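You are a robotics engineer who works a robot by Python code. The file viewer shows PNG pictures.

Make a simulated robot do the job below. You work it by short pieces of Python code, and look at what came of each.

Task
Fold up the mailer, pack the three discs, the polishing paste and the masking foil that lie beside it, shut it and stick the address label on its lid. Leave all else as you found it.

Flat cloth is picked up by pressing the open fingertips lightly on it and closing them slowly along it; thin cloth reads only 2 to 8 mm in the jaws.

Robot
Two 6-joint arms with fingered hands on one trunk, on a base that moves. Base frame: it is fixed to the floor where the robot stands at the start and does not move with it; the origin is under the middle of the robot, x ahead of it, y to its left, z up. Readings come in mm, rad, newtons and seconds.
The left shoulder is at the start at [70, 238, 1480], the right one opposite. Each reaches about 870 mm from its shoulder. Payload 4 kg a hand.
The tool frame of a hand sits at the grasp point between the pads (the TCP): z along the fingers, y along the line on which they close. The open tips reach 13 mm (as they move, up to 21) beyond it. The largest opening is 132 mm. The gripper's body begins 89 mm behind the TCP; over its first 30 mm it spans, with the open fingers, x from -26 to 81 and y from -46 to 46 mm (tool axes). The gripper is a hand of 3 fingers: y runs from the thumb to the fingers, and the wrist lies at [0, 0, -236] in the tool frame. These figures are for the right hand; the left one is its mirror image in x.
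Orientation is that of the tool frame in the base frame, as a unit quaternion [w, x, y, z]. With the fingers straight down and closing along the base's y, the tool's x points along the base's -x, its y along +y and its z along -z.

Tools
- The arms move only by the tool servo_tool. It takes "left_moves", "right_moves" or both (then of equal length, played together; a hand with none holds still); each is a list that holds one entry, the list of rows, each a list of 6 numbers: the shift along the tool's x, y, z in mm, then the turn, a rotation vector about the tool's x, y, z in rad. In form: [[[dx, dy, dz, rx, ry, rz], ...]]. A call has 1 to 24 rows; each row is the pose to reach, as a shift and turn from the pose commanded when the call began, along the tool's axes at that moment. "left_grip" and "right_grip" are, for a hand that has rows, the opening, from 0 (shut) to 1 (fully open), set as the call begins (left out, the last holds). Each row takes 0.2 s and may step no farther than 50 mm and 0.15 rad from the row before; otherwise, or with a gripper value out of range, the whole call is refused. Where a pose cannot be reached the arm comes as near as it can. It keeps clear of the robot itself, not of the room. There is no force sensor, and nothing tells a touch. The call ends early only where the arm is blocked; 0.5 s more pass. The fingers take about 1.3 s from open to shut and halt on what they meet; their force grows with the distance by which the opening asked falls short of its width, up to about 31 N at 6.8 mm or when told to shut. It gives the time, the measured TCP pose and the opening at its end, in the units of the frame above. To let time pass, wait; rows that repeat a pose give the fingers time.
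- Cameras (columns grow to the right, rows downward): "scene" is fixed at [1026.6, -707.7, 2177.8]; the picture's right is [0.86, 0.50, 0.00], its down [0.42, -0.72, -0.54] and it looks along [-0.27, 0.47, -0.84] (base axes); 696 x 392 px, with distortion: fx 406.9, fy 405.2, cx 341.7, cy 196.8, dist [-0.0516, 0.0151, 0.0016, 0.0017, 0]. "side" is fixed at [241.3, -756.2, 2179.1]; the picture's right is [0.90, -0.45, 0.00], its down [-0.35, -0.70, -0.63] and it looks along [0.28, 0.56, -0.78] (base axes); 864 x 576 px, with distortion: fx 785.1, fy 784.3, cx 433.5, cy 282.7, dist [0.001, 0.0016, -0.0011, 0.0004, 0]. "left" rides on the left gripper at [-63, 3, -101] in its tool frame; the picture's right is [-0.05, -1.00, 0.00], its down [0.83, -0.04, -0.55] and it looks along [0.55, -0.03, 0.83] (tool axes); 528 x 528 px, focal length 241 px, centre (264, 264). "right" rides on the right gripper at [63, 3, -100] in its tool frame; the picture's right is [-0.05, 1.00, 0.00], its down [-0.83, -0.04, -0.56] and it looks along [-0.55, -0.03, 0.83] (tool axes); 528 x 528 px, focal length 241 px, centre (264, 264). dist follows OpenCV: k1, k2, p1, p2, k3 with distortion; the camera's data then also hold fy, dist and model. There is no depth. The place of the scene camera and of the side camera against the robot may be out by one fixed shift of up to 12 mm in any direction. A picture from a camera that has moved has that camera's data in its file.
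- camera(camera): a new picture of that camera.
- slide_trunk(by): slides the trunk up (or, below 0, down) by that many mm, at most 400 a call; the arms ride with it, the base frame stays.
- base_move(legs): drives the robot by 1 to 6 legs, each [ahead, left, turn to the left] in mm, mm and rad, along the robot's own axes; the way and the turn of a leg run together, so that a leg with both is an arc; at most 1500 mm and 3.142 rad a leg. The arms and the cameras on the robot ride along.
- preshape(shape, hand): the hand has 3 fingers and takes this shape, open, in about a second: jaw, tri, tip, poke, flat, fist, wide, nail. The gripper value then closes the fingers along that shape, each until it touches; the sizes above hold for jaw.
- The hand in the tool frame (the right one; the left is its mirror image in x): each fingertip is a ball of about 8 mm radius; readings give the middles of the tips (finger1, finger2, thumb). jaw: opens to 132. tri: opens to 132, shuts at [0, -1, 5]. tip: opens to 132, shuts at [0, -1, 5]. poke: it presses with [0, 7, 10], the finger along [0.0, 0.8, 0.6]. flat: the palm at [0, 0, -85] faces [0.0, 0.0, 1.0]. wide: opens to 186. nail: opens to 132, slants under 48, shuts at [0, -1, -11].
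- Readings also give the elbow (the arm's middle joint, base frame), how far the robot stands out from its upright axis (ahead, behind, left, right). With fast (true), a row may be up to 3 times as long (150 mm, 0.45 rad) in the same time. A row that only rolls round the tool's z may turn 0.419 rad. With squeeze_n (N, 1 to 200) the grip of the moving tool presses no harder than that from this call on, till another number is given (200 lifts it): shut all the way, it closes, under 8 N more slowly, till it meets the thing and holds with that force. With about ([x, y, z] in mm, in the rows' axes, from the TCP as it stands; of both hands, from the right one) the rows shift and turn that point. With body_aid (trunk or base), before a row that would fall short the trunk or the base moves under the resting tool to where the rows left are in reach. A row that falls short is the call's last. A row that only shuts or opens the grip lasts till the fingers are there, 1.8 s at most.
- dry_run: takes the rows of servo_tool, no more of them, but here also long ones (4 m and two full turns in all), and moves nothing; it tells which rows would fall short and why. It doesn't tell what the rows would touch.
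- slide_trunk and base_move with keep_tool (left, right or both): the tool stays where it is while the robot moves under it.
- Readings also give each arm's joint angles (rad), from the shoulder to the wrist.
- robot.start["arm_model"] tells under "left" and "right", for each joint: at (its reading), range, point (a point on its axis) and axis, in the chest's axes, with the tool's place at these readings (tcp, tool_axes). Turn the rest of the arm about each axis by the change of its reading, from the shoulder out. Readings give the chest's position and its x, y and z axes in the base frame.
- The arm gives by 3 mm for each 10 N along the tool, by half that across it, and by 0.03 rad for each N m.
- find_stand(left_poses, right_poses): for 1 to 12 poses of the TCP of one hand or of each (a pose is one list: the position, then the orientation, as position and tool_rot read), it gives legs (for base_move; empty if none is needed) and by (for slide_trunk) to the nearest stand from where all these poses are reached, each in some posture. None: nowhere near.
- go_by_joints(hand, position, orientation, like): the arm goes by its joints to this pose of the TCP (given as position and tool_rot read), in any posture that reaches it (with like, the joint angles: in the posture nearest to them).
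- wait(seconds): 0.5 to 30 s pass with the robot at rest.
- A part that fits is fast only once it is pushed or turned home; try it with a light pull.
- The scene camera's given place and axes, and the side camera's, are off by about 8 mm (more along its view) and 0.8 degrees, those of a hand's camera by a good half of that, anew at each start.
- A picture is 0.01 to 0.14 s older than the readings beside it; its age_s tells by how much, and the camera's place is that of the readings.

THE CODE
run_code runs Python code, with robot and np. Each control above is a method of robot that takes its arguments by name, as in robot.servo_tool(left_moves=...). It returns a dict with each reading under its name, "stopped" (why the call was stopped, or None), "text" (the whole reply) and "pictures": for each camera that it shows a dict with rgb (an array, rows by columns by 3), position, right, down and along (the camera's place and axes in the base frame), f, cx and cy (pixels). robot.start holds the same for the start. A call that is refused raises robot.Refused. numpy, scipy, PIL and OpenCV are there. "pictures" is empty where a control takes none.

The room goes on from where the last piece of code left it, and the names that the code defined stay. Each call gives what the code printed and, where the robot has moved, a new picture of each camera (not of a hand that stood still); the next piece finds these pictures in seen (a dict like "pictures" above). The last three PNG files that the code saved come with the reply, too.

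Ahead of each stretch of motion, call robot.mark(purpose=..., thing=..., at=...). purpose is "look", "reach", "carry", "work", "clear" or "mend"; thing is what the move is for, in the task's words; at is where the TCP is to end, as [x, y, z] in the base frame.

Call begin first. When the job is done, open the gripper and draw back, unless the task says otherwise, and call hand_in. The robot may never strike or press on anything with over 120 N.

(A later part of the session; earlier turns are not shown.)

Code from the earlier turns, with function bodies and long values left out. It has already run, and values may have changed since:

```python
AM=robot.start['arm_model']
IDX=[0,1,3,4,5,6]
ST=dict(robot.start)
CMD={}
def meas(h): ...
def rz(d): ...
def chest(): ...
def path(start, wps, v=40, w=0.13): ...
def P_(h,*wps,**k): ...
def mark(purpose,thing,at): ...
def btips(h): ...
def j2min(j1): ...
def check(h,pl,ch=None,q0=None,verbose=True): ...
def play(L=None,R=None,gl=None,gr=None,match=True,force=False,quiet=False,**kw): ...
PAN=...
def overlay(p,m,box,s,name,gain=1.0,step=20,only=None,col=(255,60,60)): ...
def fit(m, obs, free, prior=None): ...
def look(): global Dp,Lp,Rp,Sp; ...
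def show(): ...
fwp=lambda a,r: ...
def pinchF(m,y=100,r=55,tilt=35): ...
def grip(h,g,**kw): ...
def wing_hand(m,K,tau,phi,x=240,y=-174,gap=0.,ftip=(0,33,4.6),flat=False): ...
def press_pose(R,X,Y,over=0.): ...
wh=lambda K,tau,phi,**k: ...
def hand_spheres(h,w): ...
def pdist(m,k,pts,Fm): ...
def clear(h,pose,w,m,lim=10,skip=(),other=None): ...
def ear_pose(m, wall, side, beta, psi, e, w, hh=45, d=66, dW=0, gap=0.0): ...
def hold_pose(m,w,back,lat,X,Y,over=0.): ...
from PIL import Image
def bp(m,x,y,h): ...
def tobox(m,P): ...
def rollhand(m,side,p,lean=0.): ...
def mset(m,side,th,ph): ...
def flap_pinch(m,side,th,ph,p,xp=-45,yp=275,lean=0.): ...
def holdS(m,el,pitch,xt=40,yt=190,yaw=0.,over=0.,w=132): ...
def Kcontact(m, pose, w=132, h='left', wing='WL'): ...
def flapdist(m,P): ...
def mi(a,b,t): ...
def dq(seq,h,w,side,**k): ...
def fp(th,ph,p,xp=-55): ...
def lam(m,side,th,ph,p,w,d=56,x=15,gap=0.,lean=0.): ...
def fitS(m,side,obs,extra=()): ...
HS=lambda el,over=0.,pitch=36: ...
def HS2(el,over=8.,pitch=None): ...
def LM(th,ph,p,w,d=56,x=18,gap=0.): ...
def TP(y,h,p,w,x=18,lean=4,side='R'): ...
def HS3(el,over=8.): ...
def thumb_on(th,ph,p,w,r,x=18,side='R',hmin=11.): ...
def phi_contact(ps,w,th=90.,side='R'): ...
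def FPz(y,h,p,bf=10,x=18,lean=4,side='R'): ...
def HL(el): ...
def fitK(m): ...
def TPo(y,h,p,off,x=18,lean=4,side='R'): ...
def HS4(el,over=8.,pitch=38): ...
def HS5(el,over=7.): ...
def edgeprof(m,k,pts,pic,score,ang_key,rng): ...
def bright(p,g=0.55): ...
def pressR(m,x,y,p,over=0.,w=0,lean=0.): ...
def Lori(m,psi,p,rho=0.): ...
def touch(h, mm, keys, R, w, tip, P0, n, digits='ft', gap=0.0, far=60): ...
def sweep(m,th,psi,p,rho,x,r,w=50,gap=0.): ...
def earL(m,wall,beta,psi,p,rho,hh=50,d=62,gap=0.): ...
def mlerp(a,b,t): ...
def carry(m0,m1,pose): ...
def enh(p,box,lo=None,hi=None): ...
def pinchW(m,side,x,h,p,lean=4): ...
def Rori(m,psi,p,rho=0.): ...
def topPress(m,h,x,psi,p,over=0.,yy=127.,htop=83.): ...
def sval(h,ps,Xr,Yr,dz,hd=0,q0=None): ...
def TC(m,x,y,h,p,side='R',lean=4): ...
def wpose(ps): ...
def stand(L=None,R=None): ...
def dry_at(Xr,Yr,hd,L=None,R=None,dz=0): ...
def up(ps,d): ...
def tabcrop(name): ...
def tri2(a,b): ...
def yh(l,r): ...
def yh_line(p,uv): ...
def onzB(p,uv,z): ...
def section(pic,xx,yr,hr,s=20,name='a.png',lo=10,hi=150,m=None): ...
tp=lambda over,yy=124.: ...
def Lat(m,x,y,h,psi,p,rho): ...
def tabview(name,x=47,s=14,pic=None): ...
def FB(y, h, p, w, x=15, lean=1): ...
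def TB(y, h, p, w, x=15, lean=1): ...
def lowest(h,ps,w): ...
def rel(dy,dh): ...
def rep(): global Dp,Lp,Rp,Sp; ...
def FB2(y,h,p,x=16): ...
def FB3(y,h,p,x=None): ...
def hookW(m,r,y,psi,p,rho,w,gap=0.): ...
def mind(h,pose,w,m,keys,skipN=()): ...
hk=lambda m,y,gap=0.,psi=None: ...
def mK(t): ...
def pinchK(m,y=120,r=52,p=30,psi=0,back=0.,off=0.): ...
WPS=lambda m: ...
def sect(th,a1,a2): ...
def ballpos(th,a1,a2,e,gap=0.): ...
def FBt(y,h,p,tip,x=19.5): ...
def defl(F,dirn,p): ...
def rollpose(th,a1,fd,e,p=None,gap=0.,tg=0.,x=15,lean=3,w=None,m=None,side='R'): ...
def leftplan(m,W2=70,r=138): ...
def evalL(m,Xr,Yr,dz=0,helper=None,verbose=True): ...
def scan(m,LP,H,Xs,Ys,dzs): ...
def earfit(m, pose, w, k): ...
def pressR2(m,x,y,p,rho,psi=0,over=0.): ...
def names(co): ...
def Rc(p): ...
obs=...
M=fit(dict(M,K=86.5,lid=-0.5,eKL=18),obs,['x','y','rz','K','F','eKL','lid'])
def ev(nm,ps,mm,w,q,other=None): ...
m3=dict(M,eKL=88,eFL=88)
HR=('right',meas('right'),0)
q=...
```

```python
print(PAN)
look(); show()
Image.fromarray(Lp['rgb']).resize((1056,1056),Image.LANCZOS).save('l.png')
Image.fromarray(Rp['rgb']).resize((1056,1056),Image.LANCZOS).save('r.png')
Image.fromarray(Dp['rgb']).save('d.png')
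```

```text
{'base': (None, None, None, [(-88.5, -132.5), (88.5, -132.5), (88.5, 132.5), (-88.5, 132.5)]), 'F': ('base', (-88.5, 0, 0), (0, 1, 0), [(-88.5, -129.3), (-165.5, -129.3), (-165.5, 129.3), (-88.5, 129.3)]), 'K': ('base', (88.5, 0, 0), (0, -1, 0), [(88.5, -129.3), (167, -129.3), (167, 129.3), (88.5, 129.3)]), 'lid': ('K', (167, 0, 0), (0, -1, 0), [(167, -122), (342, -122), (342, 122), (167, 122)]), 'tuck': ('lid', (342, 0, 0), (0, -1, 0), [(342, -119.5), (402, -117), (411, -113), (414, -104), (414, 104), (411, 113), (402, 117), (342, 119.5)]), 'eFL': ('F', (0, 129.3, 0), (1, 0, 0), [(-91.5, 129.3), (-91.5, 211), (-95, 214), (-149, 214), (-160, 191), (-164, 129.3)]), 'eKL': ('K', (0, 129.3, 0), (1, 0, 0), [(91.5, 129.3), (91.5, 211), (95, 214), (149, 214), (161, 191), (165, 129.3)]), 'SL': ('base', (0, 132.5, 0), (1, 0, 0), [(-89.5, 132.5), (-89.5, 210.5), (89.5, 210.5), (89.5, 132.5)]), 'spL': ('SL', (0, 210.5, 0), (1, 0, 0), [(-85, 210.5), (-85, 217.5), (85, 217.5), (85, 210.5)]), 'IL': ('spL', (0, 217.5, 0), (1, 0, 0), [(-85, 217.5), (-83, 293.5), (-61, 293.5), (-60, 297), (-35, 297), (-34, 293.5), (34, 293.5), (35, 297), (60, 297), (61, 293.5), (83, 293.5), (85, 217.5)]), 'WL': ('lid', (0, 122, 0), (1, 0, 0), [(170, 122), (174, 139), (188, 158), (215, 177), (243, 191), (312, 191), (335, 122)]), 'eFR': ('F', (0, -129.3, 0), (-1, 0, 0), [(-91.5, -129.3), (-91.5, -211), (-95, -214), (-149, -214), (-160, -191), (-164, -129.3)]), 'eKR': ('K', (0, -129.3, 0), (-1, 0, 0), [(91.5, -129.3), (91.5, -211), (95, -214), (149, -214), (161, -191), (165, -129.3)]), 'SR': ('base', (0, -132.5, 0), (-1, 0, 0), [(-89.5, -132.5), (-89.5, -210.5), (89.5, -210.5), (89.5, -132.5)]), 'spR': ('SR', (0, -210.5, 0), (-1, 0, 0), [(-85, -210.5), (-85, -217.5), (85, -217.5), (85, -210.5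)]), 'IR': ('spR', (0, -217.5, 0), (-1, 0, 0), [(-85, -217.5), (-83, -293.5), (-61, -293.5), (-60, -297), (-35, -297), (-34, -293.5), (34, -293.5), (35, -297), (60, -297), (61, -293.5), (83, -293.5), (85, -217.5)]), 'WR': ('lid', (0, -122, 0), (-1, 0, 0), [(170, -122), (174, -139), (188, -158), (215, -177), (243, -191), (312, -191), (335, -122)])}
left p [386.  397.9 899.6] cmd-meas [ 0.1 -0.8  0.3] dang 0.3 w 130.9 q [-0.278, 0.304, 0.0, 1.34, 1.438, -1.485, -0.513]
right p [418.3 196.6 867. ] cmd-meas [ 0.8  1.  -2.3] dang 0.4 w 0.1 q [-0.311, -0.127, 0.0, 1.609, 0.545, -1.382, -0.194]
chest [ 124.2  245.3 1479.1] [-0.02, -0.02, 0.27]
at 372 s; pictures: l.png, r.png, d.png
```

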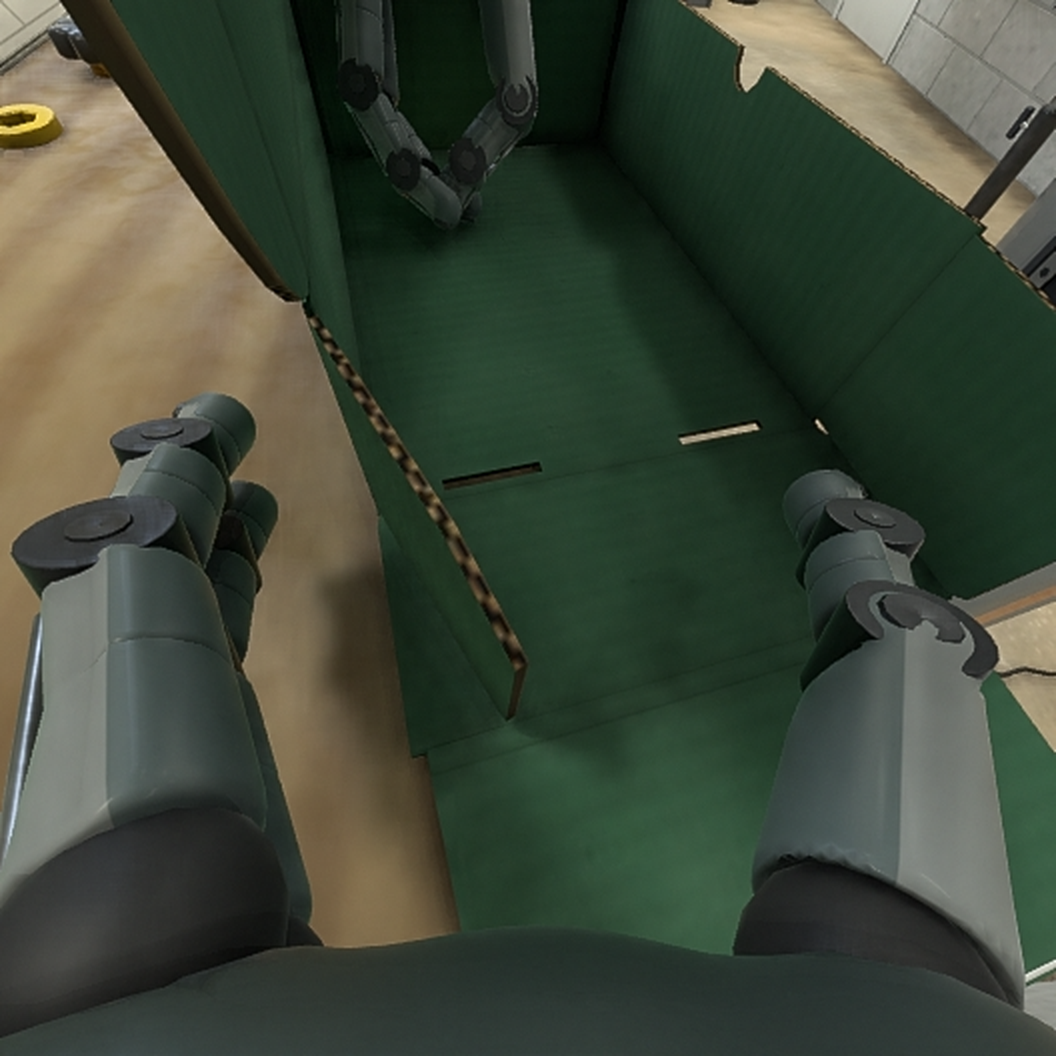

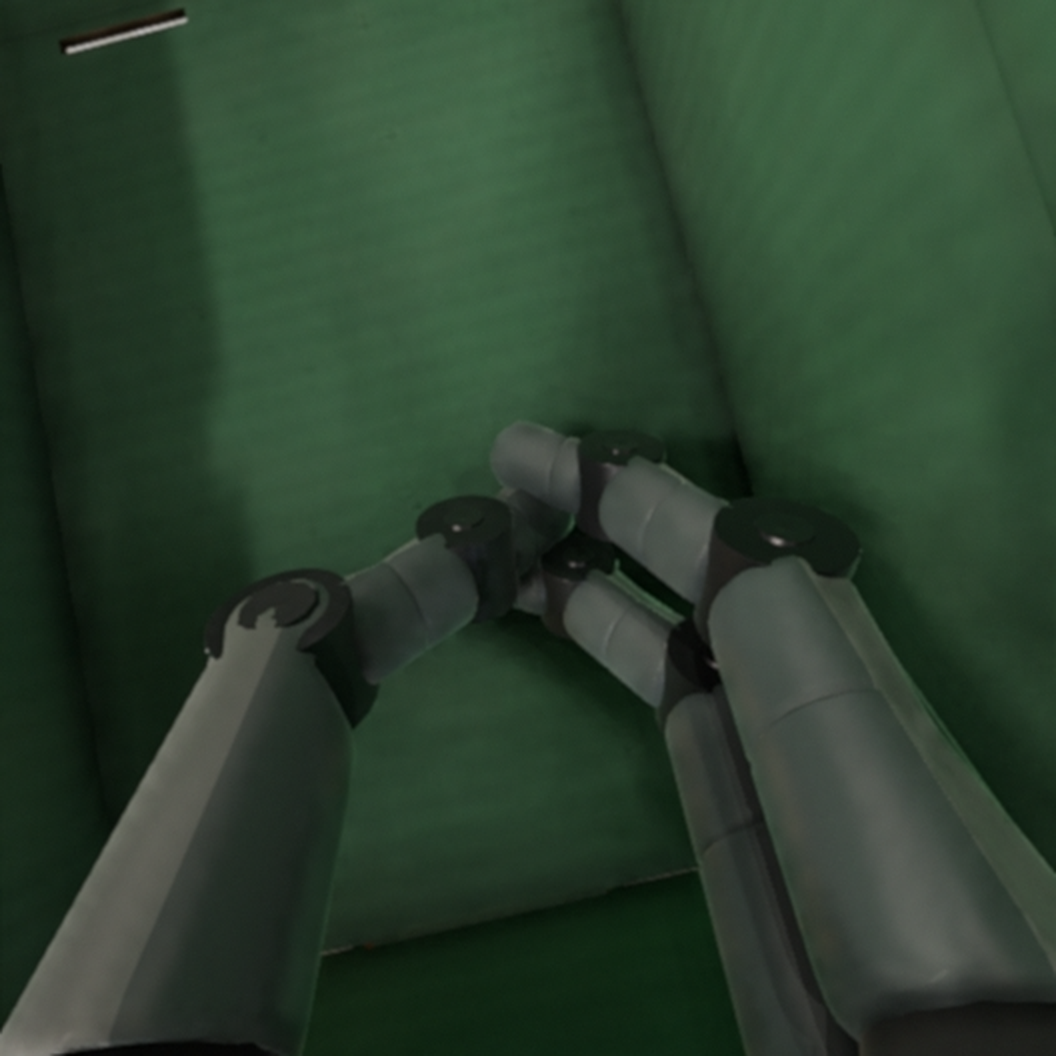

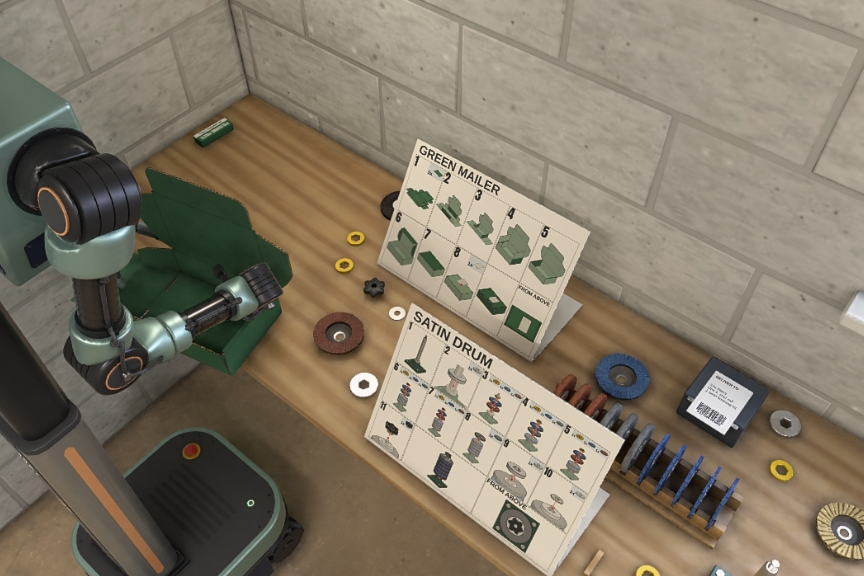

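```python
print('L',tobox(M,CMD['left'][0]).round(1),'R',tobox(M,CMD['right'][0]).round(1))
print(np.round([tobox(M,t) for t in btips('left')],1).tolist(), np.round([tobox(M,t) for t in btips('right')],1).tolist())
wp=[Lat(M,22,203,46,-19,24,0),Lat(M,-32,208,46,-19,24,0),Lat(M,-29,174,46,-4,24,0)]
pl=P_('left',*wp,v=22)
for ps in pl:
    b,who=earfit(M,ps,132,'eKL'); mm=dict(M,eKL=max(b or 0,18))
    T=[tobox(M,ps[0]+ps[1]@np.array(t)) for t in ([12,74,5],[-12,74,5],[0,-75,4])]
    print(np.round(T).astype(int).tolist(),b,who,clear('left',ps,132,mm,lim=6))
check('left',pl)
for ps,w in [(Lat(M,-15,168,46,0,24,0),100),(Lat(M,0,165,46,0,24,0),70),(Lat(M,0,140,46,0,24,0),70),(Lat(M,0,120,47,0,24,0),70),(Lat(M,0,103,47,0,24,0),70)]:
    b,who=earfit(M,ps,w,'eKL'); b2,who2=earfit(M,ps,w,'eFL'); mm=dict(M,eKL=b,eFL=b2)
    print(tobox(M,ps[0]).round(),b,who,b2,who2,clear('left',ps,w,mm,lim=6,other=('right',CMD['right'],0)))
print(clear('right',(CMD['right'][0]-[0,0,8],CMD['right'][1]),0,M,lim=8))
```

```text
L [ 45.5 168.6  47. ] R [ 34.2 -33.2  11.8]
[[113.6, 138.7, 55.5], [117.1, 149.2, 33.9], [-26.1, 187.9, 44.5]] [[35.4, -22.9, 19.4], [21.8, -43.6, 9.6], [35.4, -34.9, 14.6]]
[[104, 164, 33], [101, 154, 55], [-39, 205, 45]] None None []
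[[92, 179, 33], [89, 170, 55], [-50, 224, 44]] 12 ftip ['eKL:ftip 3']
[[74, 181, 33], [71, 172, 55], [-68, 226, 44]] 34 ftip ['eKL:ftip -1']
[[56, 183, 33], [53, 173, 55], [-86, 227, 44]] 48 ftip ['eFL:ttip 4', 'eKL:ftip -1']
[[38, 184, 33], [35, 175, 55], [-104, 229, 44]] 56 ftip ['eKL:ftip -1']
[[41, 179, 33], [39, 170, 55], [-105, 211, 44]] 58 ftip ['eFL:tdist 4', 'eKL:ftip -2']
[[43, 174, 33], [42, 164, 55], [-105, 193, 44]] 62 ftip ['eFL:tmid -6', 'eKL:ftip -0']
[[45, 169, 33], [44, 159, 55], [-104, 176, 44]] 64 ftip ['eFL:tmid -8', 'eKL:ftip -2']
left n 8 ikerr 0.0 margin 0.47 self 0.46 |j6|>1.23 jump 0.08 armYmax 702 armZmin 940 q [-0.58, 0.31, 0.0, 1.5, 1.62, -1.23, -0.58]
[-15. 168.  46.] 66 ftip 40 ttip ['eFL:ttip -0', 'eKL:ftip -1']
[  0. 165.  46.] 68 ftip 64 ttip ['eFL:ttip -1', 'eKL:ftip -2']
[  0. 140.  46.] 98 ftip 92 ttip ['eFL:ttip -1', 'eKL:ftip -1']
[  0. 120.  47.] 122 ftip 116 ttip ['eFL:ttip -1', 'eKL:ftip -0']
[  0. 103.  47.] 136 ftip 132 ttip ['eFL:ttip -0', 'eKL:ftip -0']
['base:ttip -9', 'eKR:palm 3', 'SR:clip -2', 'spR:palm -3', 'IR:palm -3', 'bench:fdist -8']
at 372 s; pictures: none, as the robot has not moved
```

```python
wp=[Lat(M,22,203,46,-19,24,0),Lat(M,-32,208,46,-19,24,0),Lat(M,-31,195,46,-13,24,0)]
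pl=P_('left',*wp,v=24)
H2=(CMD['right'][0]-np.array([0,0,7.]),CMD['right'][1])
pr=path(CMD['right'],[H2],v=4)
mark('work','mailer: fold the left ears in',wp[-1][0])
play(L=pl,R=pr,match=False)
look()
print(np.round([tobox(M,t) for t in btips('left')],1).tolist(), np.round([tobox(M,t) for t in btips('right')],1).tolist())
overlay(Lp,dict(M,eKL=58),(0,0,528,528),2,'l.png',step=40)
```

```text
left p [305.1 405.5 898.9] cmd-meas [ 0.6  0.7 -0. ] dang 0.2 w 131.0 q [-0.52, 0.361, 0.0, 1.445, 1.585, -1.377, -0.616]
right p [419.4 197.7 865.4] cmd-meas [-0.3 -0.1 -7.7] dang 0.5 w 0.1 q [-0.302, -0.127, 0.0, 1.595, 0.546, -1.377, -0.194]
chest [ 125.6  245.9 1478.4] [-0.06, -0.07, 0.26]
[[38.2, 167.5, 54.5], [40.8, 178.3, 33.2], [-104.5, 208.4, 43.9]] [[37.2, -21.4, 16.1], [21.1, -42.9, 8.8], [36.9, -33.0, 11.8]]
at 375 s; pictures: scene, left, side, l.png
```

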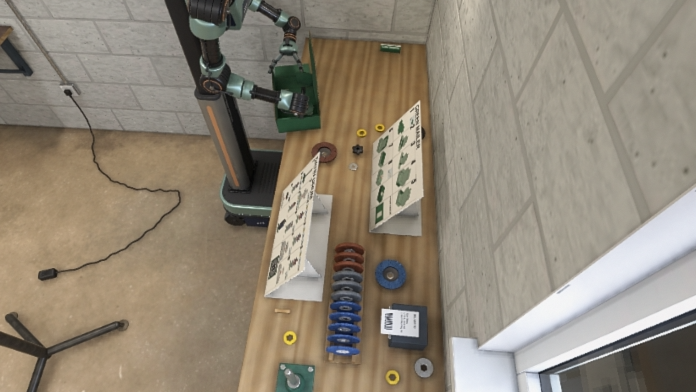

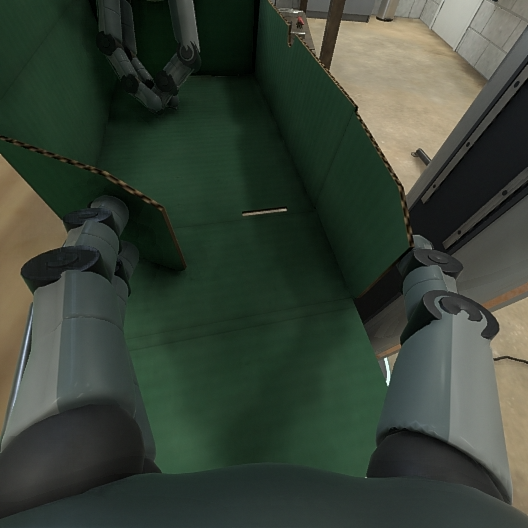

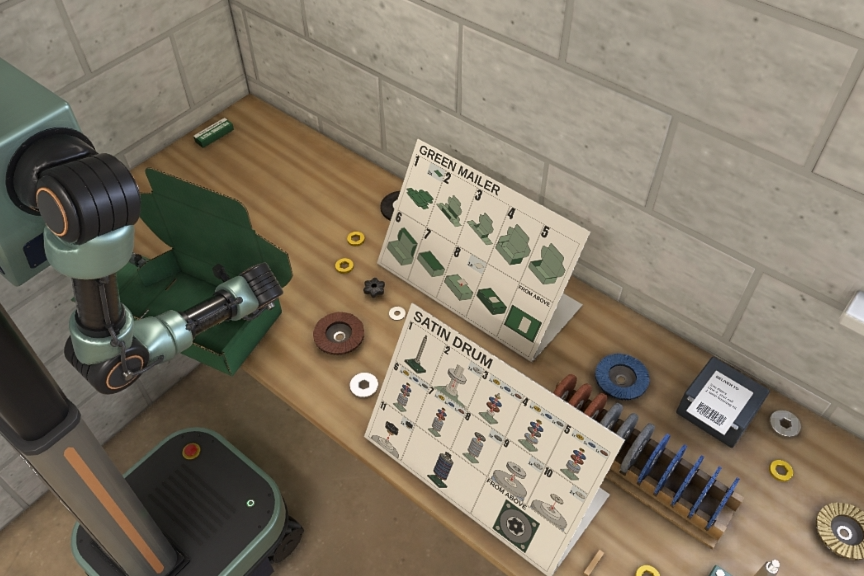

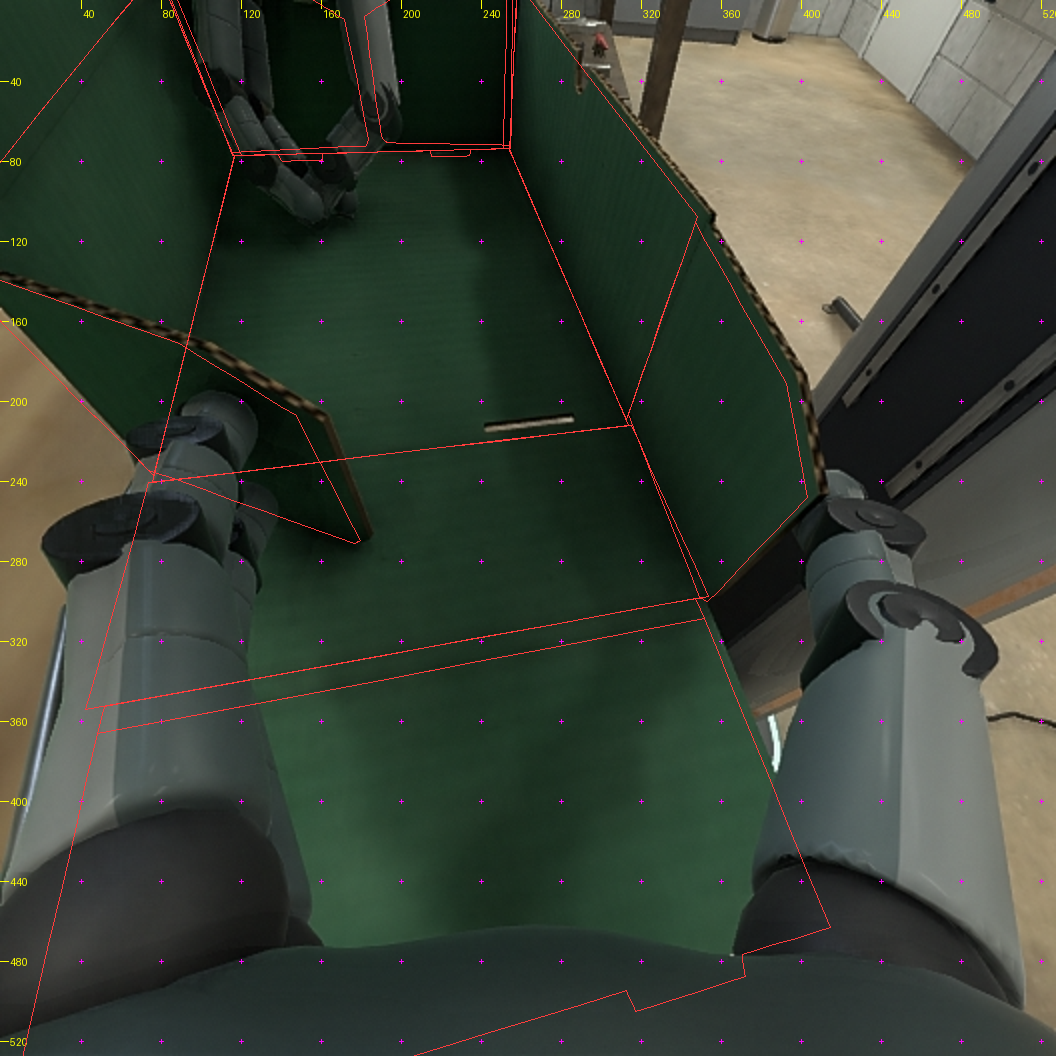

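```python
wp=[Lat(M,-16,180,46,-6,24,0),Lat(M,-4,168,46,-1,24,0),Lat(M,0,150,46,0,24,0),Lat(M,0,105,47,0,24,0)]
pl=P_('left',*wp,v=17)
mark('work','mailer: fold the left ears in',wp[-1][0])
play(L=pl,gl=70/132)
look()
print(np.round([tobox(M,t) for t in btips('left')],1).tolist(), np.round([tobox(M,t) for t in btips('right')],1).tolist())
overlay(Lp,dict(M,eKL=132,eFL=130),(0,0,528,528),2,'l.png',step=40)
```

```text
left p [357.4 324.5 900.7] cmd-meas [-1.8  0.6 -0.8] dang 0.1 w 51.3 q [-0.532, 0.143, 0.0, 1.536, 1.452, -1.182, -0.469]
right p [419.9 197.7 865.5] cmd-meas [-0.8 -0.  -7.8] dang 0.4 w 0.1 q [-0.302, -0.129, 0.0, 1.595, 0.546, -1.375, -0.194]
chest [ 125.8  245.4 1478.4] [-0.03, -0.06, 0.26]
[[35.0, 95.1, 57.3], [34.6, 104.4, 34.9], [-31.8, 101.7, 46.9]] [[36.7, -21.8, 17.5], [21.6, -43.0, 8.8], [36.9, -34.0, 12.3]]
at 378 s; pictures: scene, left, side, l.png
```

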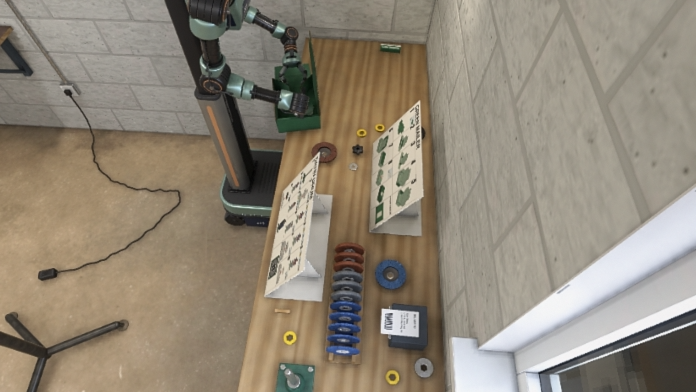

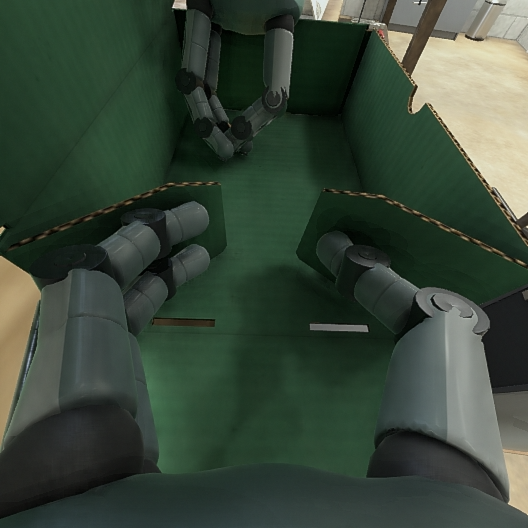

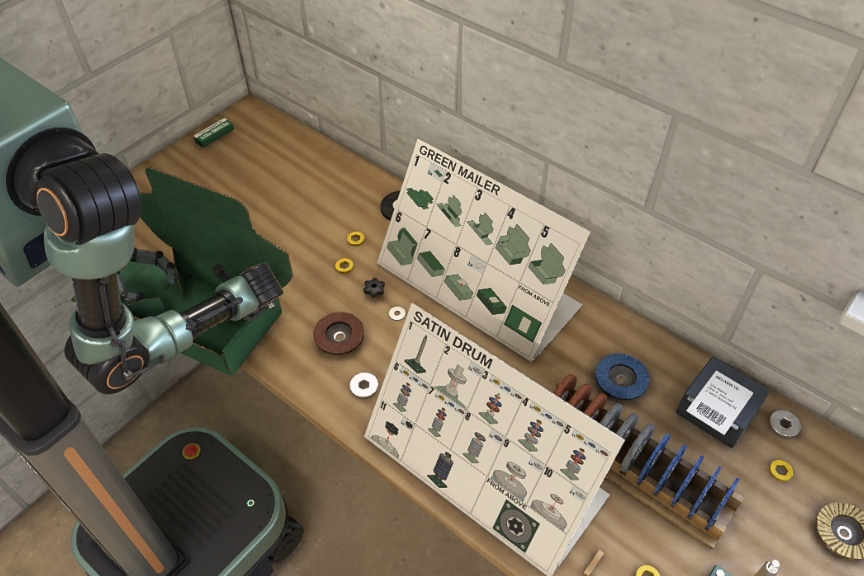

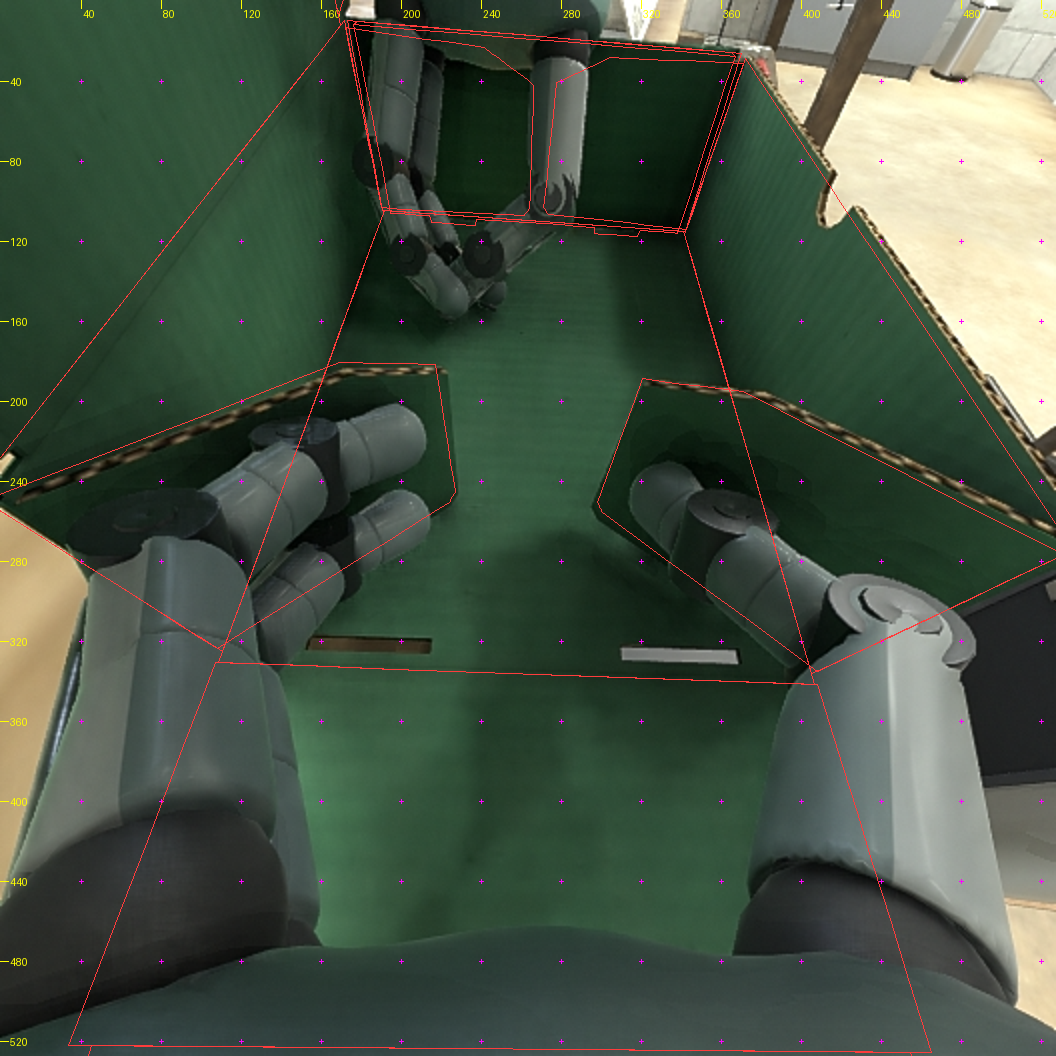

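```python
M.update(eKL=80,eFL=80,SL=0.5)
m3=dict(M,eKL=88,eFL=88)
def planL(m3):
    out=[]
    for s in ((0,25,15,0,-55,135),(20,18,12,5,-48,128),(40,13,10,25,-40,126),(60,5,6,55,-25,132),(80,0,3,85,-5,138),(90,0,2,90,8,140)):
        ps,mm,who,off=sweep(m3,*s,w=70); out.append(('S%d'%s[0],ps,mm,70))
    for s in ((90,40,165,57,None),(90,75,185,56,None),(90,92,197,55,60),(90,93,215,54,62),(90,93,238,53,70)):
        ps,mm,info=rollpose(*s,w=70,m=m3,side='L',x=15); out.append(('R%d'%s[2],ps,mm,70))
    mm=dict(m3,SL=90,spL=90,IL=90)
    for p in (74,80): out.append(('P%d'%p,pinchW(mm,'L',10,18,p,2),mm,9))
    return out
PL=planL(m3)
for Xr,Yr,dz in ((125,245,0),(125,215,0),(80,215,0),(60,200,0),(30,190,0),(60,200,-30),(30,190,-50)):
    print('--',Xr,Yr,dz,'helper',np.round(sval('right',CMD['right'],Xr,Yr,dz)[:3],2))
    ch=(np.array([Xr,Yr,1479.+dz]),np.eye(3)); q=np.array(ST['left_joint angles']); s=''
    for nm,ps,mm,w in PL:
        e,ym,q=check('left',[ps],ch=ch,q0=q,verbose=False)
        d=np.linalg.norm(ps[0]-ps[1][:,2]*236-ch[0]-[66,238,0]); rg=np.array(AM['left']['range'])
        s+='%s[e%.0f Y%.0f d%.0f s%.2f m%.2f] '%(nm,e,ym,d,q[1]-j2min(q[0]),np.minimum(q-rg[:,0],rg[:,1]-q)[IDX].min())
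    print(s)
for nm,ps,mm,w in PL: print(nm,tobox(M,ps[0]).round(),clear('left',ps,w,mm,lim=4,other=('right',CMD['right'],0)))
```

```text
-- 125 245 0 helper [0.  0.  0.3]
S0[e0 Y692 d621 s0.40 m0.56] S20[e0 Y710 d585 s0.48 m0.49] S40[e0 Y711 d563 s0.51 m0.46] S60[e0 Y709 d554 s0.52 m0.55] S80[e0 Y681 d547 s0.46 m0.54] S90[e0 Y661 d545 s0.42 m0.55] R165[e0 Y551 d386 s0.13 m0.39] R185[e0 Y517 d391 s0.02 m0.27] R197[e0 Y508 d396 s-0.02 m0.23] R215[e0 Y507 d407 s-0.02 m0.24] R238[e0 Y493 d407 s-0.08 m0.17] P74[e0 Y476 d411 s-0.15 m0.10] P80[e0 Y452 d412 s-0.25 m0.00] 
-- 125 215 0 helper [ 0.  -0.1  0.2]
S0[e0 Y692 d629 s0.44 m0.50] S20[e0 Y710 d594 s0.52 m0.52] S40[e0 Y711 d573 s0.56 m0.48] S60[e0 Y709 d564 s0.57 m0.54] S80[e0 Y681 d555 s0.52 m0.50] S90[e0 Y661 d552 s0.48 m0.52] R165[e0 Y567 d387 s0.28 m0.49] R185[e0 Y528 d390 s0.16 m0.41] R197[e0 Y515 d395 s0.12 m0.37] R215[e0 Y514 d405 s0.11 m0.37] R238[e0 Y494 d404 s0.05 m0.30] P74[e0 Y476 d407 s-0.02 m0.23] P80[e0 Y452 d407 s-0.13 m0.12] 
-- 80 215 0 helper [ 0.  -0.   0.2]
S0[e0 Y692 d623 s0.45 m0.56] S20[e0 Y710 d590 s0.53 m0.58] S40[e0 Y711 d571 s0.57 m0.56] S60[e0 Y709 d567 s0.57 m0.55] S80[e0 Y681 d564 s0.51 m0.49] S90[e0 Y661 d563 s0.46 m0.51] R165[e0 Y563 d405 s0.27 m0.52] R185[e0 Y528 d408 s0.16 m0.41] R197[e0 Y516 d413 s0.12 m0.37] R215[e0 Y515 d423 s0.12 m0.37] R238[e0 Y497 d422 s0.06 m0.31] P74[e0 Y476 d425 s-0.01 m0.25] P80[e0 Y452 d425 s-0.10 m0.15] 
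-- 60 200 0 helper [ 0.  -0.1  0.2]
S0[e0 Y692 d626 s0.47 m0.55] S20[e0 Y710 d594 s0.55 m0.59] S40[e0 Y711 d577 s0.59 m0.61] S60[e0 Y709 d575 s0.59 m0.52] S80[e0 Y682 d574 s0.53 m0.47] S90[e0 Y661 d573 s0.48 m0.48] R165[e0 Y566 d415 s0.32 m0.57] R185[e0 Y532 d418 s0.22 m0.47] R197[e0 Y520 d422 s0.18 m0.43] R215[e0 Y519 d432 s0.18 m0.43] R238[e0 Y501 d431 s0.12 m0.37] P74[e0 Y481 d433 s0.06 m0.31] P80[e0 Y452 d433 s-0.03 m0.22] 
-- 30 190 0 helper [ 0.  -0.1  0.2]
S0[e0 Y692 d628 s0.49 m0.51] S20[e0 Y710 d598 s0.57 m0.61] S40[e0 Y711 d582 s0.60 m0.62] S60[e0 Y709 d584 s0.59 m0.50] S80[e0 Y682 d586 s0.53 m0.44] S90[e0 Y661 d586 s0.49 m0.45] R165[e0 Y564 d431 s0.35 m0.60] R185[e0 Y533 d433 s0.25 m0.50] R197[e0 Y521 d438 s0.21 m0.47] R215[e0 Y519 d447 s0.21 m0.46] R238[e0 Y503 d446 s0.16 m0.41] P74[e0 Y484 d448 s0.10 m0.35] P80[e0 Y457 d448 s0.01 m0.27] 
-- 60 200 -30 helper [ 0.  -0.1  0.2]
S0[e0 Y692 d598 s0.51 m0.52] S20[e0 Y710 d566 s0.60 m0.51] S40[e0 Y711 d549 s0.64 m0.51] S60[e0 Y709 d547 s0.64 m0.59] S80[e0 Y682 d547 s0.57 m0.52] S90[e0 Y661 d546 s0.52 m0.53] R165[e0 Y574 d389 s0.35 m0.49] R185[e0 Y535 d392 s0.23 m0.48] R197[e0 Y521 d396 s0.18 m0.44] R215[e0 Y520 d406 s0.18 m0.43] R238[e0 Y500 d405 s0.12 m0.37] P74[e0 Y477 d408 s0.04 m0.29] P80[e0 Y452 d408 s-0.06 m0.19] 
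-- 30 190 -50 helper [ 0.  -0.1  0.1]
S0[e0 Y692 d581 s0.56 m0.51] S20[e0 Y710 d552 s0.66 m0.51] S40[e0 Y711 d537 s0.70 m0.52] S60[e0 Y709 d539 s0.69 m0.61] S80[e0 Y682 d542 s0.61 m0.53] S90[e0 Y661 d542 s0.55 m0.54] R165[e0 Y579 d390 s0.40 m0.50] R185[e0 Y540 d392 s0.27 m0.51] R197[e0 Y526 d397 s0.23 m0.48] R215[e0 Y524 d405 s0.22 m0.47] R238[e0 Y504 d405 s0.16 m0.41] P74[e0 Y480 d407 s0.09 m0.34] P80[e0 Y452 d407 s-0.02 m0.23] 
S0 [-96. 253. -30.] ['IL:fmid 0']
S20 [-91. 252.  21.] ['IL:fmid -0']
S40 [-80. 240.  49.] ['IL:ftip 0']
S60 [-50. 217.  73.] ['IL:ftip 0']
S80 [ -9. 173.  91.] ['IL:ftip 0']
S90 [  8. 148.  97.] ['eKL:ttip 3', 'SL:ttip 3', 'IL:ftip -0']
R165 [ 15. 112.  83.] ['eKL:ttip 1', 'SL:ttip 0', 'IL:ftip -0']
R185 [ 15. 108.  64.] ['eKL:ttip 1', 'SL:ttip 0', 'IL:ftip -0']
R197 [ 15. 110.  53.] ['SL:ttip 4', 'IL:ftip -0']
R215 [ 15. 117.  38.] ['IL:ftip -0']
R238 [ 15. 132.  27.] ['IL:ftip -0', 'bench:ttip 1']
P74 [ 10. 130.  22.] ['eKL:ttip -0', 'SL:ttip -1', 'spL:fprox 3', 'IL:ftip -1']
P80 [ 10. 130.  22.] ['eKL:ttip 0', 'SL:ttip -0', 'IL:ftip -1']
at 378 s; pictures: none, as the robot has not moved
```

```python
d=dict((nm,ps) for nm,ps,mm,w in PL)
for hd in (0,6,12):
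  for Xr,Yr in ((125,245),(80,230),(40,220),(0,210),(0,190),(-40,200),(-40,170),(-80,170)):
    e,s,mar,q=sval('right',CMD['right'],Xr,Yr,0,hd)
    dR=np.linalg.norm(CMD['right'][0]-CMD['right'][1][:,2]*236-np.array([Xr,Yr,1479])-rz(hd)@[66,-238,0])
    t='hd%d %d %d helper e%.0f s%.2f d%.0f |'%(hd,Xr,Yr,e,s,dR)
    for nm in ('S0','R197','R215','P74','P80'):
        e,s,mar,q=sval('left',d[nm],Xr,Yr,0,hd); t+=' %s e%.0f s%.2f'%(nm,e,s)
    print(t)
```

```text
hd0 125 245 helper e0 s0.03 d496 | S0 e0 s0.40 R197 e0 s-0.02 R215 e0 s-0.02 P74 e0 s-0.15 P80 e0 s-0.25
hd0 80 230 helper e0 s0.00 d520 | S0 e0 s0.43 R197 e0 s0.06 R215 e0 s0.06 P74 e0 s-0.06 P80 e0 s-0.16
hd0 40 220 helper e0 s-0.01 d544 | S0 e0 s0.45 R197 e0 s0.10 R215 e0 s0.10 P74 e0 s-0.01 P80 e0 s-0.09
hd0 0 210 helper e0 s-0.01 d569 | S0 e0 s0.46 R197 e0 s0.14 R215 e0 s0.14 P74 e0 s0.04 P80 e0 s-0.04
hd0 0 190 helper e0 s-0.05 d573 | S0 e0 s0.49 R197 e0 s0.21 R215 e0 s0.20 P74 e0 s0.10 P80 e0 s0.03
hd0 -40 200 helper e0 s-0.02 d597 | S0 e0 s0.47 R197 e0 s0.17 R215 e0 s0.17 P74 e0 s0.08 P80 e0 s0.01
hd0 -40 170 helper e0 s-0.07 d602 | S0 e0 s0.51 R197 e0 s0.26 R215 e0 s0.26 P74 e0 s0.17 P80 e0 s0.10
hd0 -80 170 helper e0 s0.01 d629 | S0 e3 s0.50 R197 e0 s0.25 R215 e0 s0.24 P74 e0 s0.16 P80 e0 s0.10
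hd6 125 245 helper e0 s0.11 d484 | S0 e0 s0.41 R197 e0 s-0.11 R215 e0 s-0.10 P74 e0 s-0.23 P80 e12 s-0.25
hd6 80 230 helper e0 s0.09 d507 | S0 e0 s0.43 R197 e0 s-0.05 R215 e0 s-0.04 P74 e0 s-0.16 P80 e0 s-0.25
hd6 40 220 helper e0 s0.08 d529 | S0 e0 s0.44 R197 e0 s-0.01 R215 e0 s-0.00 P74 e0 s-0.11 P80 e0 s-0.19
hd6 0 210 helper e0 s0.07 d553 | S0 e0 s0.44 R197 e0 s0.03 R215 e0 s0.03 P74 e0 s-0.06 P80 e0 s-0.14
hd6 0 190 helper e0 s0.03 d556 | S0 e0 s0.47 R197 e0 s0.09 R215 e0 s0.09 P74 e0 s-0.00 P80 e0 s-0.08
hd6 -40 200 helper e0 s0.07 d580 | S0 e0 s0.44 R197 e0 s0.06 R215 e0 s0.06 P74 e0 s-0.03 P80 e0 s-0.09
hd6 -40 170 helper e0 s0.01 d585 | S0 e1 s0.48 R197 e0 s0.14 R215 e0 s0.14 P74 e0 s0.05 P80 e0 s-0.01
hd6 -80 170 helper e0 s0.05 d611 | S0 e5 s0.47 R197 e0 s0.13 R215 e0 s0.13 P74 e0 s0.05 P80 e0 s-0.00
hd12 125 245 helper e0 s0.19 d474 | S0 e0 s0.41 R197 e0 s-0.20 R215 e0 s-0.19 P74 e9 s-0.25 P80 e25 s-0.25
hd12 80 230 helper e0 s0.17 d494 | S0 e0 s0.41 R197 e0 s-0.14 R215 e0 s-0.13 P74 e0 s-0.24 P80 e14 s-0.25
hd12 40 220 helper e0 s0.17 d515 | S0 e0 s0.41 R197 e0 s-0.11 R215 e0 s-0.10 P74 e0 s-0.20 P80 e5 s-0.25
hd12 0 210 helper e0 s0.16 d538 | S0 e0 s0.41 R197 e0 s-0.08 R215 e0 s-0.07 P74 e0 s-0.16 P80 e0 s-0.23
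hd12 0 190 helper e0 s0.12 d541 | S0 e0 s0.44 R197 e0 s-0.02 R215 e0 s-0.01 P74 e0 s-0.10 P80 e0 s-0.17
hd12 -40 200 helper e0 s0.16 d563 | S0 e0 s0.40 R197 e0 s-0.05 R215 e0 s-0.04 P74 e0 s-0.12 P80 e0 s-0.18
hd12 -40 170 helper e0 s0.10 d568 | S0 e3 s0.44 R197 e0 s0.03 R215 e0 s0.03 P74 e0 s-0.05 P80 e0 s-0.11
hd12 -80 170 helper e0 s0.12 d593 | S0 e8 s0.42 R197 e0 s0.03 R215 e0 s0.03 P74 e0 s-0.04 P80 e0 s-0.10
at 378 s; pictures: none, as the robot has not moved
```

```python
S0=d['S0']
wp=[Lat(M,0,160,48,0,24,0),Lat(M,-60,210,48,10,21,0),Lat(M,-135,250,32,22,16,0),Lat(M,-152,255,0,25,15,0),Lat(M,-140,255,-33,25,15,0),(S0[0]-[0,0,3],S0[1])]
pl=P_('left',*wp,v=42)
for ps in pl: print(tobox(M,ps[0]).round(),clear('left',ps,70,M,lim=7))
check('left',pl)
sw=[]
for s in ((0,25,15,0,-55,135),(10,21,13,2,-52,131),(20,18,12,5,-48,128),(30,15,11,14,-44,127),(40,13,10,25,-40,126),(50,9,8,40,-33,129),(60,5,6,55,-25,132),(70,2,4,70,-15,135),(80,0,3,85,-5,138),(90,0,2,90,8,140)):
    ps,mm,who,off=sweep(m3,*s,w=70); sw.append(ps); print(s[0],who,tobox(M,ps[0]).round(),clear('left',ps,70,mm,lim=5))
pl2=path(pl[-1],sw,v=30); check('left',pl+pl2); print(len(pl),len(pl2))
```

```text
[  0. 132.  48.] ['eFL:tdist -8', 'eKL:fdist -9']
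[ -0. 160.  48.] ['eKL:ftip 4']
[-30. 185.  48.] []
[-60. 210.  48.] []
[-85. 223.  43.] []
[-110.  237.   37.] []
[-135.  250.   32.] []
[-152.  255.    0.] []
[-140.  255.  -33.] []
[-118.  254.  -33.] ['IL:fmid 5']
[-96. 253. -33.] ['IL:fmid 4']
left n 11 ikerr 0.0 margin 0.30 self 0.37 |j6|>1.08 jump 0.36 armYmax 692 armZmin 826 q [-0.49, 0.25, 0.0, 0.63, 2.3, -1.38, -1.32]
0 fmid [-96. 253. -30.] ['IL:fmid 0']
10 fmid [-94. 255.  -3.] ['IL:fmid -0']
20 fmid [-91. 252.  21.] ['IL:fmid -0']
30 ftip [-86. 248.  36.] ['IL:ftip -0']
40 ftip [-80. 240.  49.] ['IL:ftip 0']
50 ftip [-67. 231.  61.] ['IL:ftip 0']
60 ftip [-50. 217.  73.] ['IL:ftip 0']
70 ftip [-30. 196.  83.] ['IL:ftip -0']
80 ftip [ -9. 173.  91.] ['IL:ftip 0']
90 ftip [  8. 148.  97.] ['eKL:ttip 3', 'SL:ttip 3', 'IL:ftip -0']
left n 32 ikerr 0.0 margin 0.30 self 0.37 |j6|>1.08 jump 0.36 armYmax 714 armZmin 826 q [-0.45, 0.26, 0.0, 1.29, 1.94, -1.46, -2.29]
11 21
at 378 s; pictures: none, as the robot has not moved
```

```python
wp=[Lat(M,0,160,48,0,24,0),Lat(M,-60,210,48,10,21,0),Lat(M,-135,250,32,22,16,0),Lat(M,-152,255,0,25,15,0),Lat(M,-140,255,-31,25,15,0)+(20,),(S0[0]-[0,0,1],S0[1],24)]
pl=P_('left',*wp,v=40)
mark('reach','mailer: left side wall',wp[-1][0])
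play(L=pl,gl=70/132)
look()
print(np.round([tobox(M,t) for t in btips('left')],1).tolist(), np.round([tobox(M,t) for t in btips('right')],1).tolist())
overlay(Lp,M,(0,0,528,528),2,'l.png',step=40)
```

```text
left p [229.8 449.9 821.6] cmd-meas [-0.3 -1.3 -0. ] dang 0.2 w 68.6 q [-0.49, 0.253, 0.0, 0.628, 2.302, -1.388, -1.321]
right p [419.8 197.6 865.6] cmd-meas [-0.7  0.  -7.9] dang 0.3 w 0.1 q [-0.302, -0.129, 0.0, 1.595, 0.546, -1.375, -0.194]
chest [ 125.4  245.7 1478.4] [-0.05, -0.07, 0.26]
[[-54.6, 265.2, -22.0], [-57.2, 270.4, -43.6], [-134.2, 232.0, -32.5]] [[36.5, -21.8, 17.6], [21.5, -43.0, 8.9], [36.8, -34.1, 12.4]]
at 382 s; pictures: scene, left, side, l.png
```

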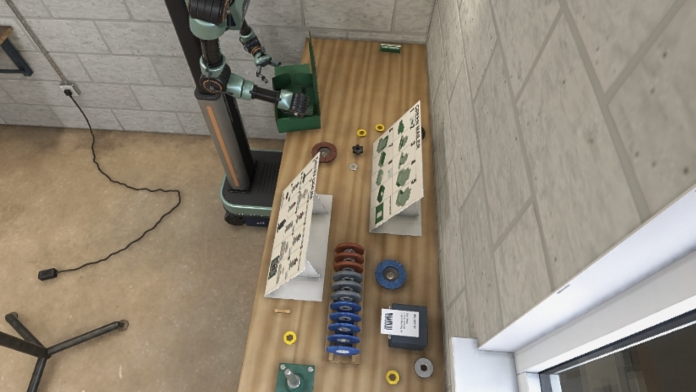

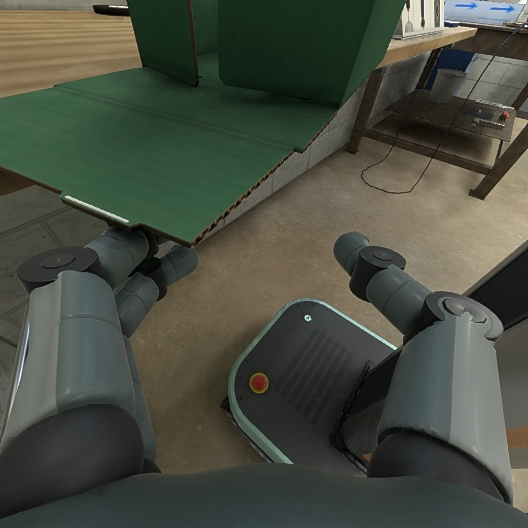

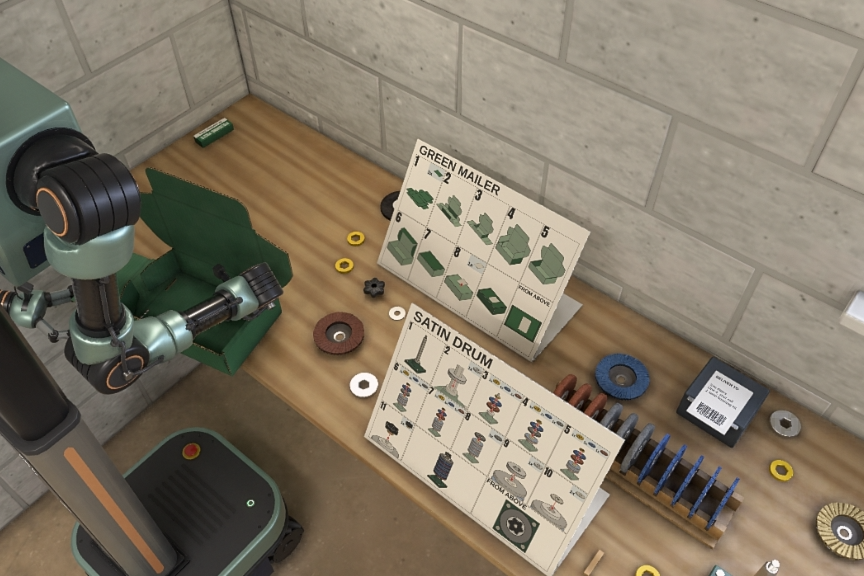

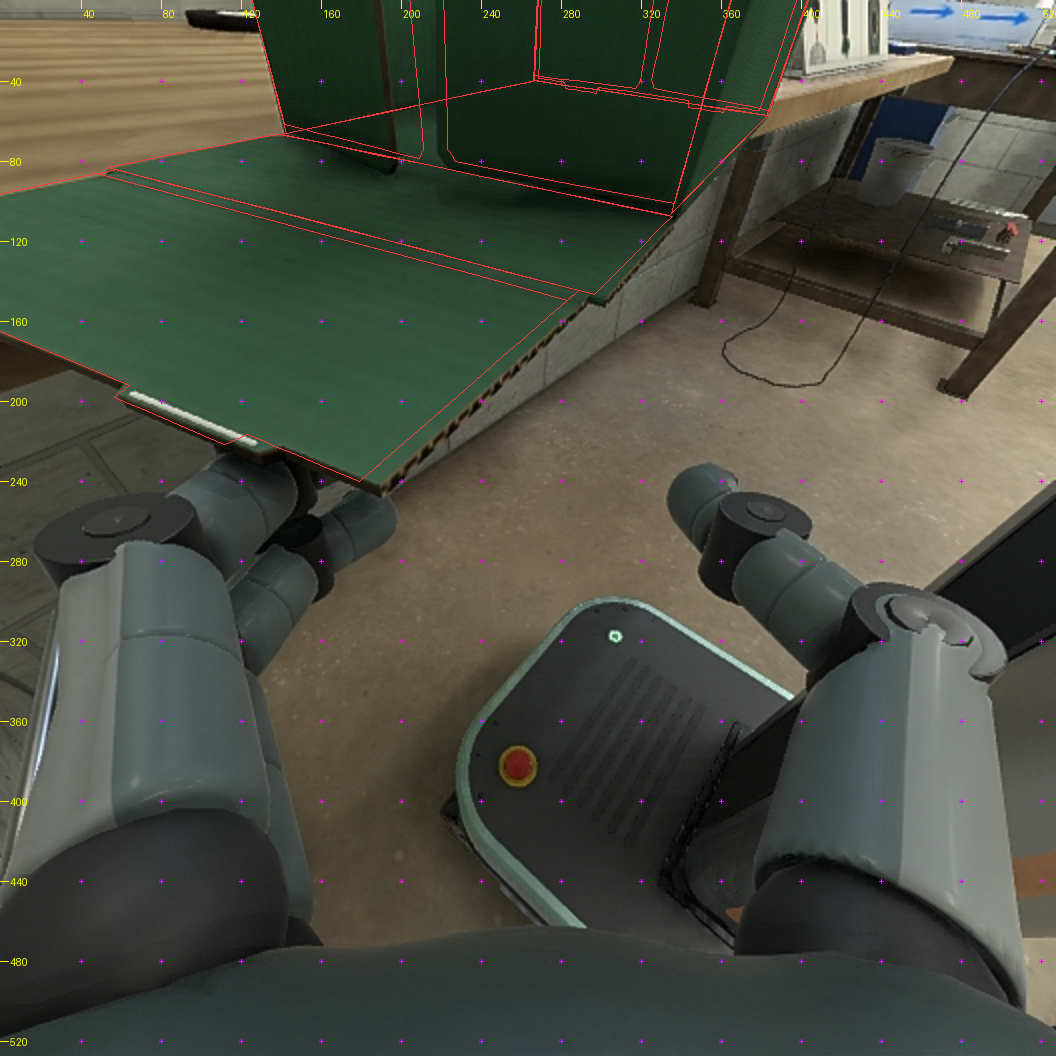

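```python
pl=P_('left',*sw[1:],v=30)
mark('work','mailer: raise the left side wall',sw[-1][0])
play(L=pl)
look()
print(np.round([tobox(M,t) for t in btips('left')],1).tolist(), np.round([tobox(M,t) for t in btips('right')],1).tolist(),ST['left_fingertips'])
overlay(Lp,mset(m3,'L',86,14),(0,0,528,528),2,'l.png',step=40)
Image.fromarray(Rp['rgb']).resize((1056,1056),Image.LANCZOS).save('r.png')
```

```text
left p [356.7 366.4 949.2] cmd-meas [-2.6  1.9  0.6] dang 0.3 w 70.0 q [-0.449, 0.265, 0.0, 1.292, 1.939, -1.457, -2.29]
right p [420.4 195.9 866.1] cmd-meas [-1.3  1.7 -8.4] dang 0.2 w 0.1 q [-0.3, -0.126, 0.0, 1.597, 0.55, -1.375, -0.197]
chest [ 125.3  244.5 1479.7] [-0.0, -0.05, 0.26]
[[-2.4, 138.3, 139.2], [21.9, 137.3, 139.4], [10.5, 142.6, 51.7]] [[38.6, -23.9, 17.4], [23.7, -45.3, 9.3], [36.1, -35.1, 12.9]] [[-12.3, 43.2, 5.2], [12.0, 43.3, 6.2], [0.2, -44.5, 4.1]]
at 387 s; pictures: scene, left, side, l.png, r.png
```

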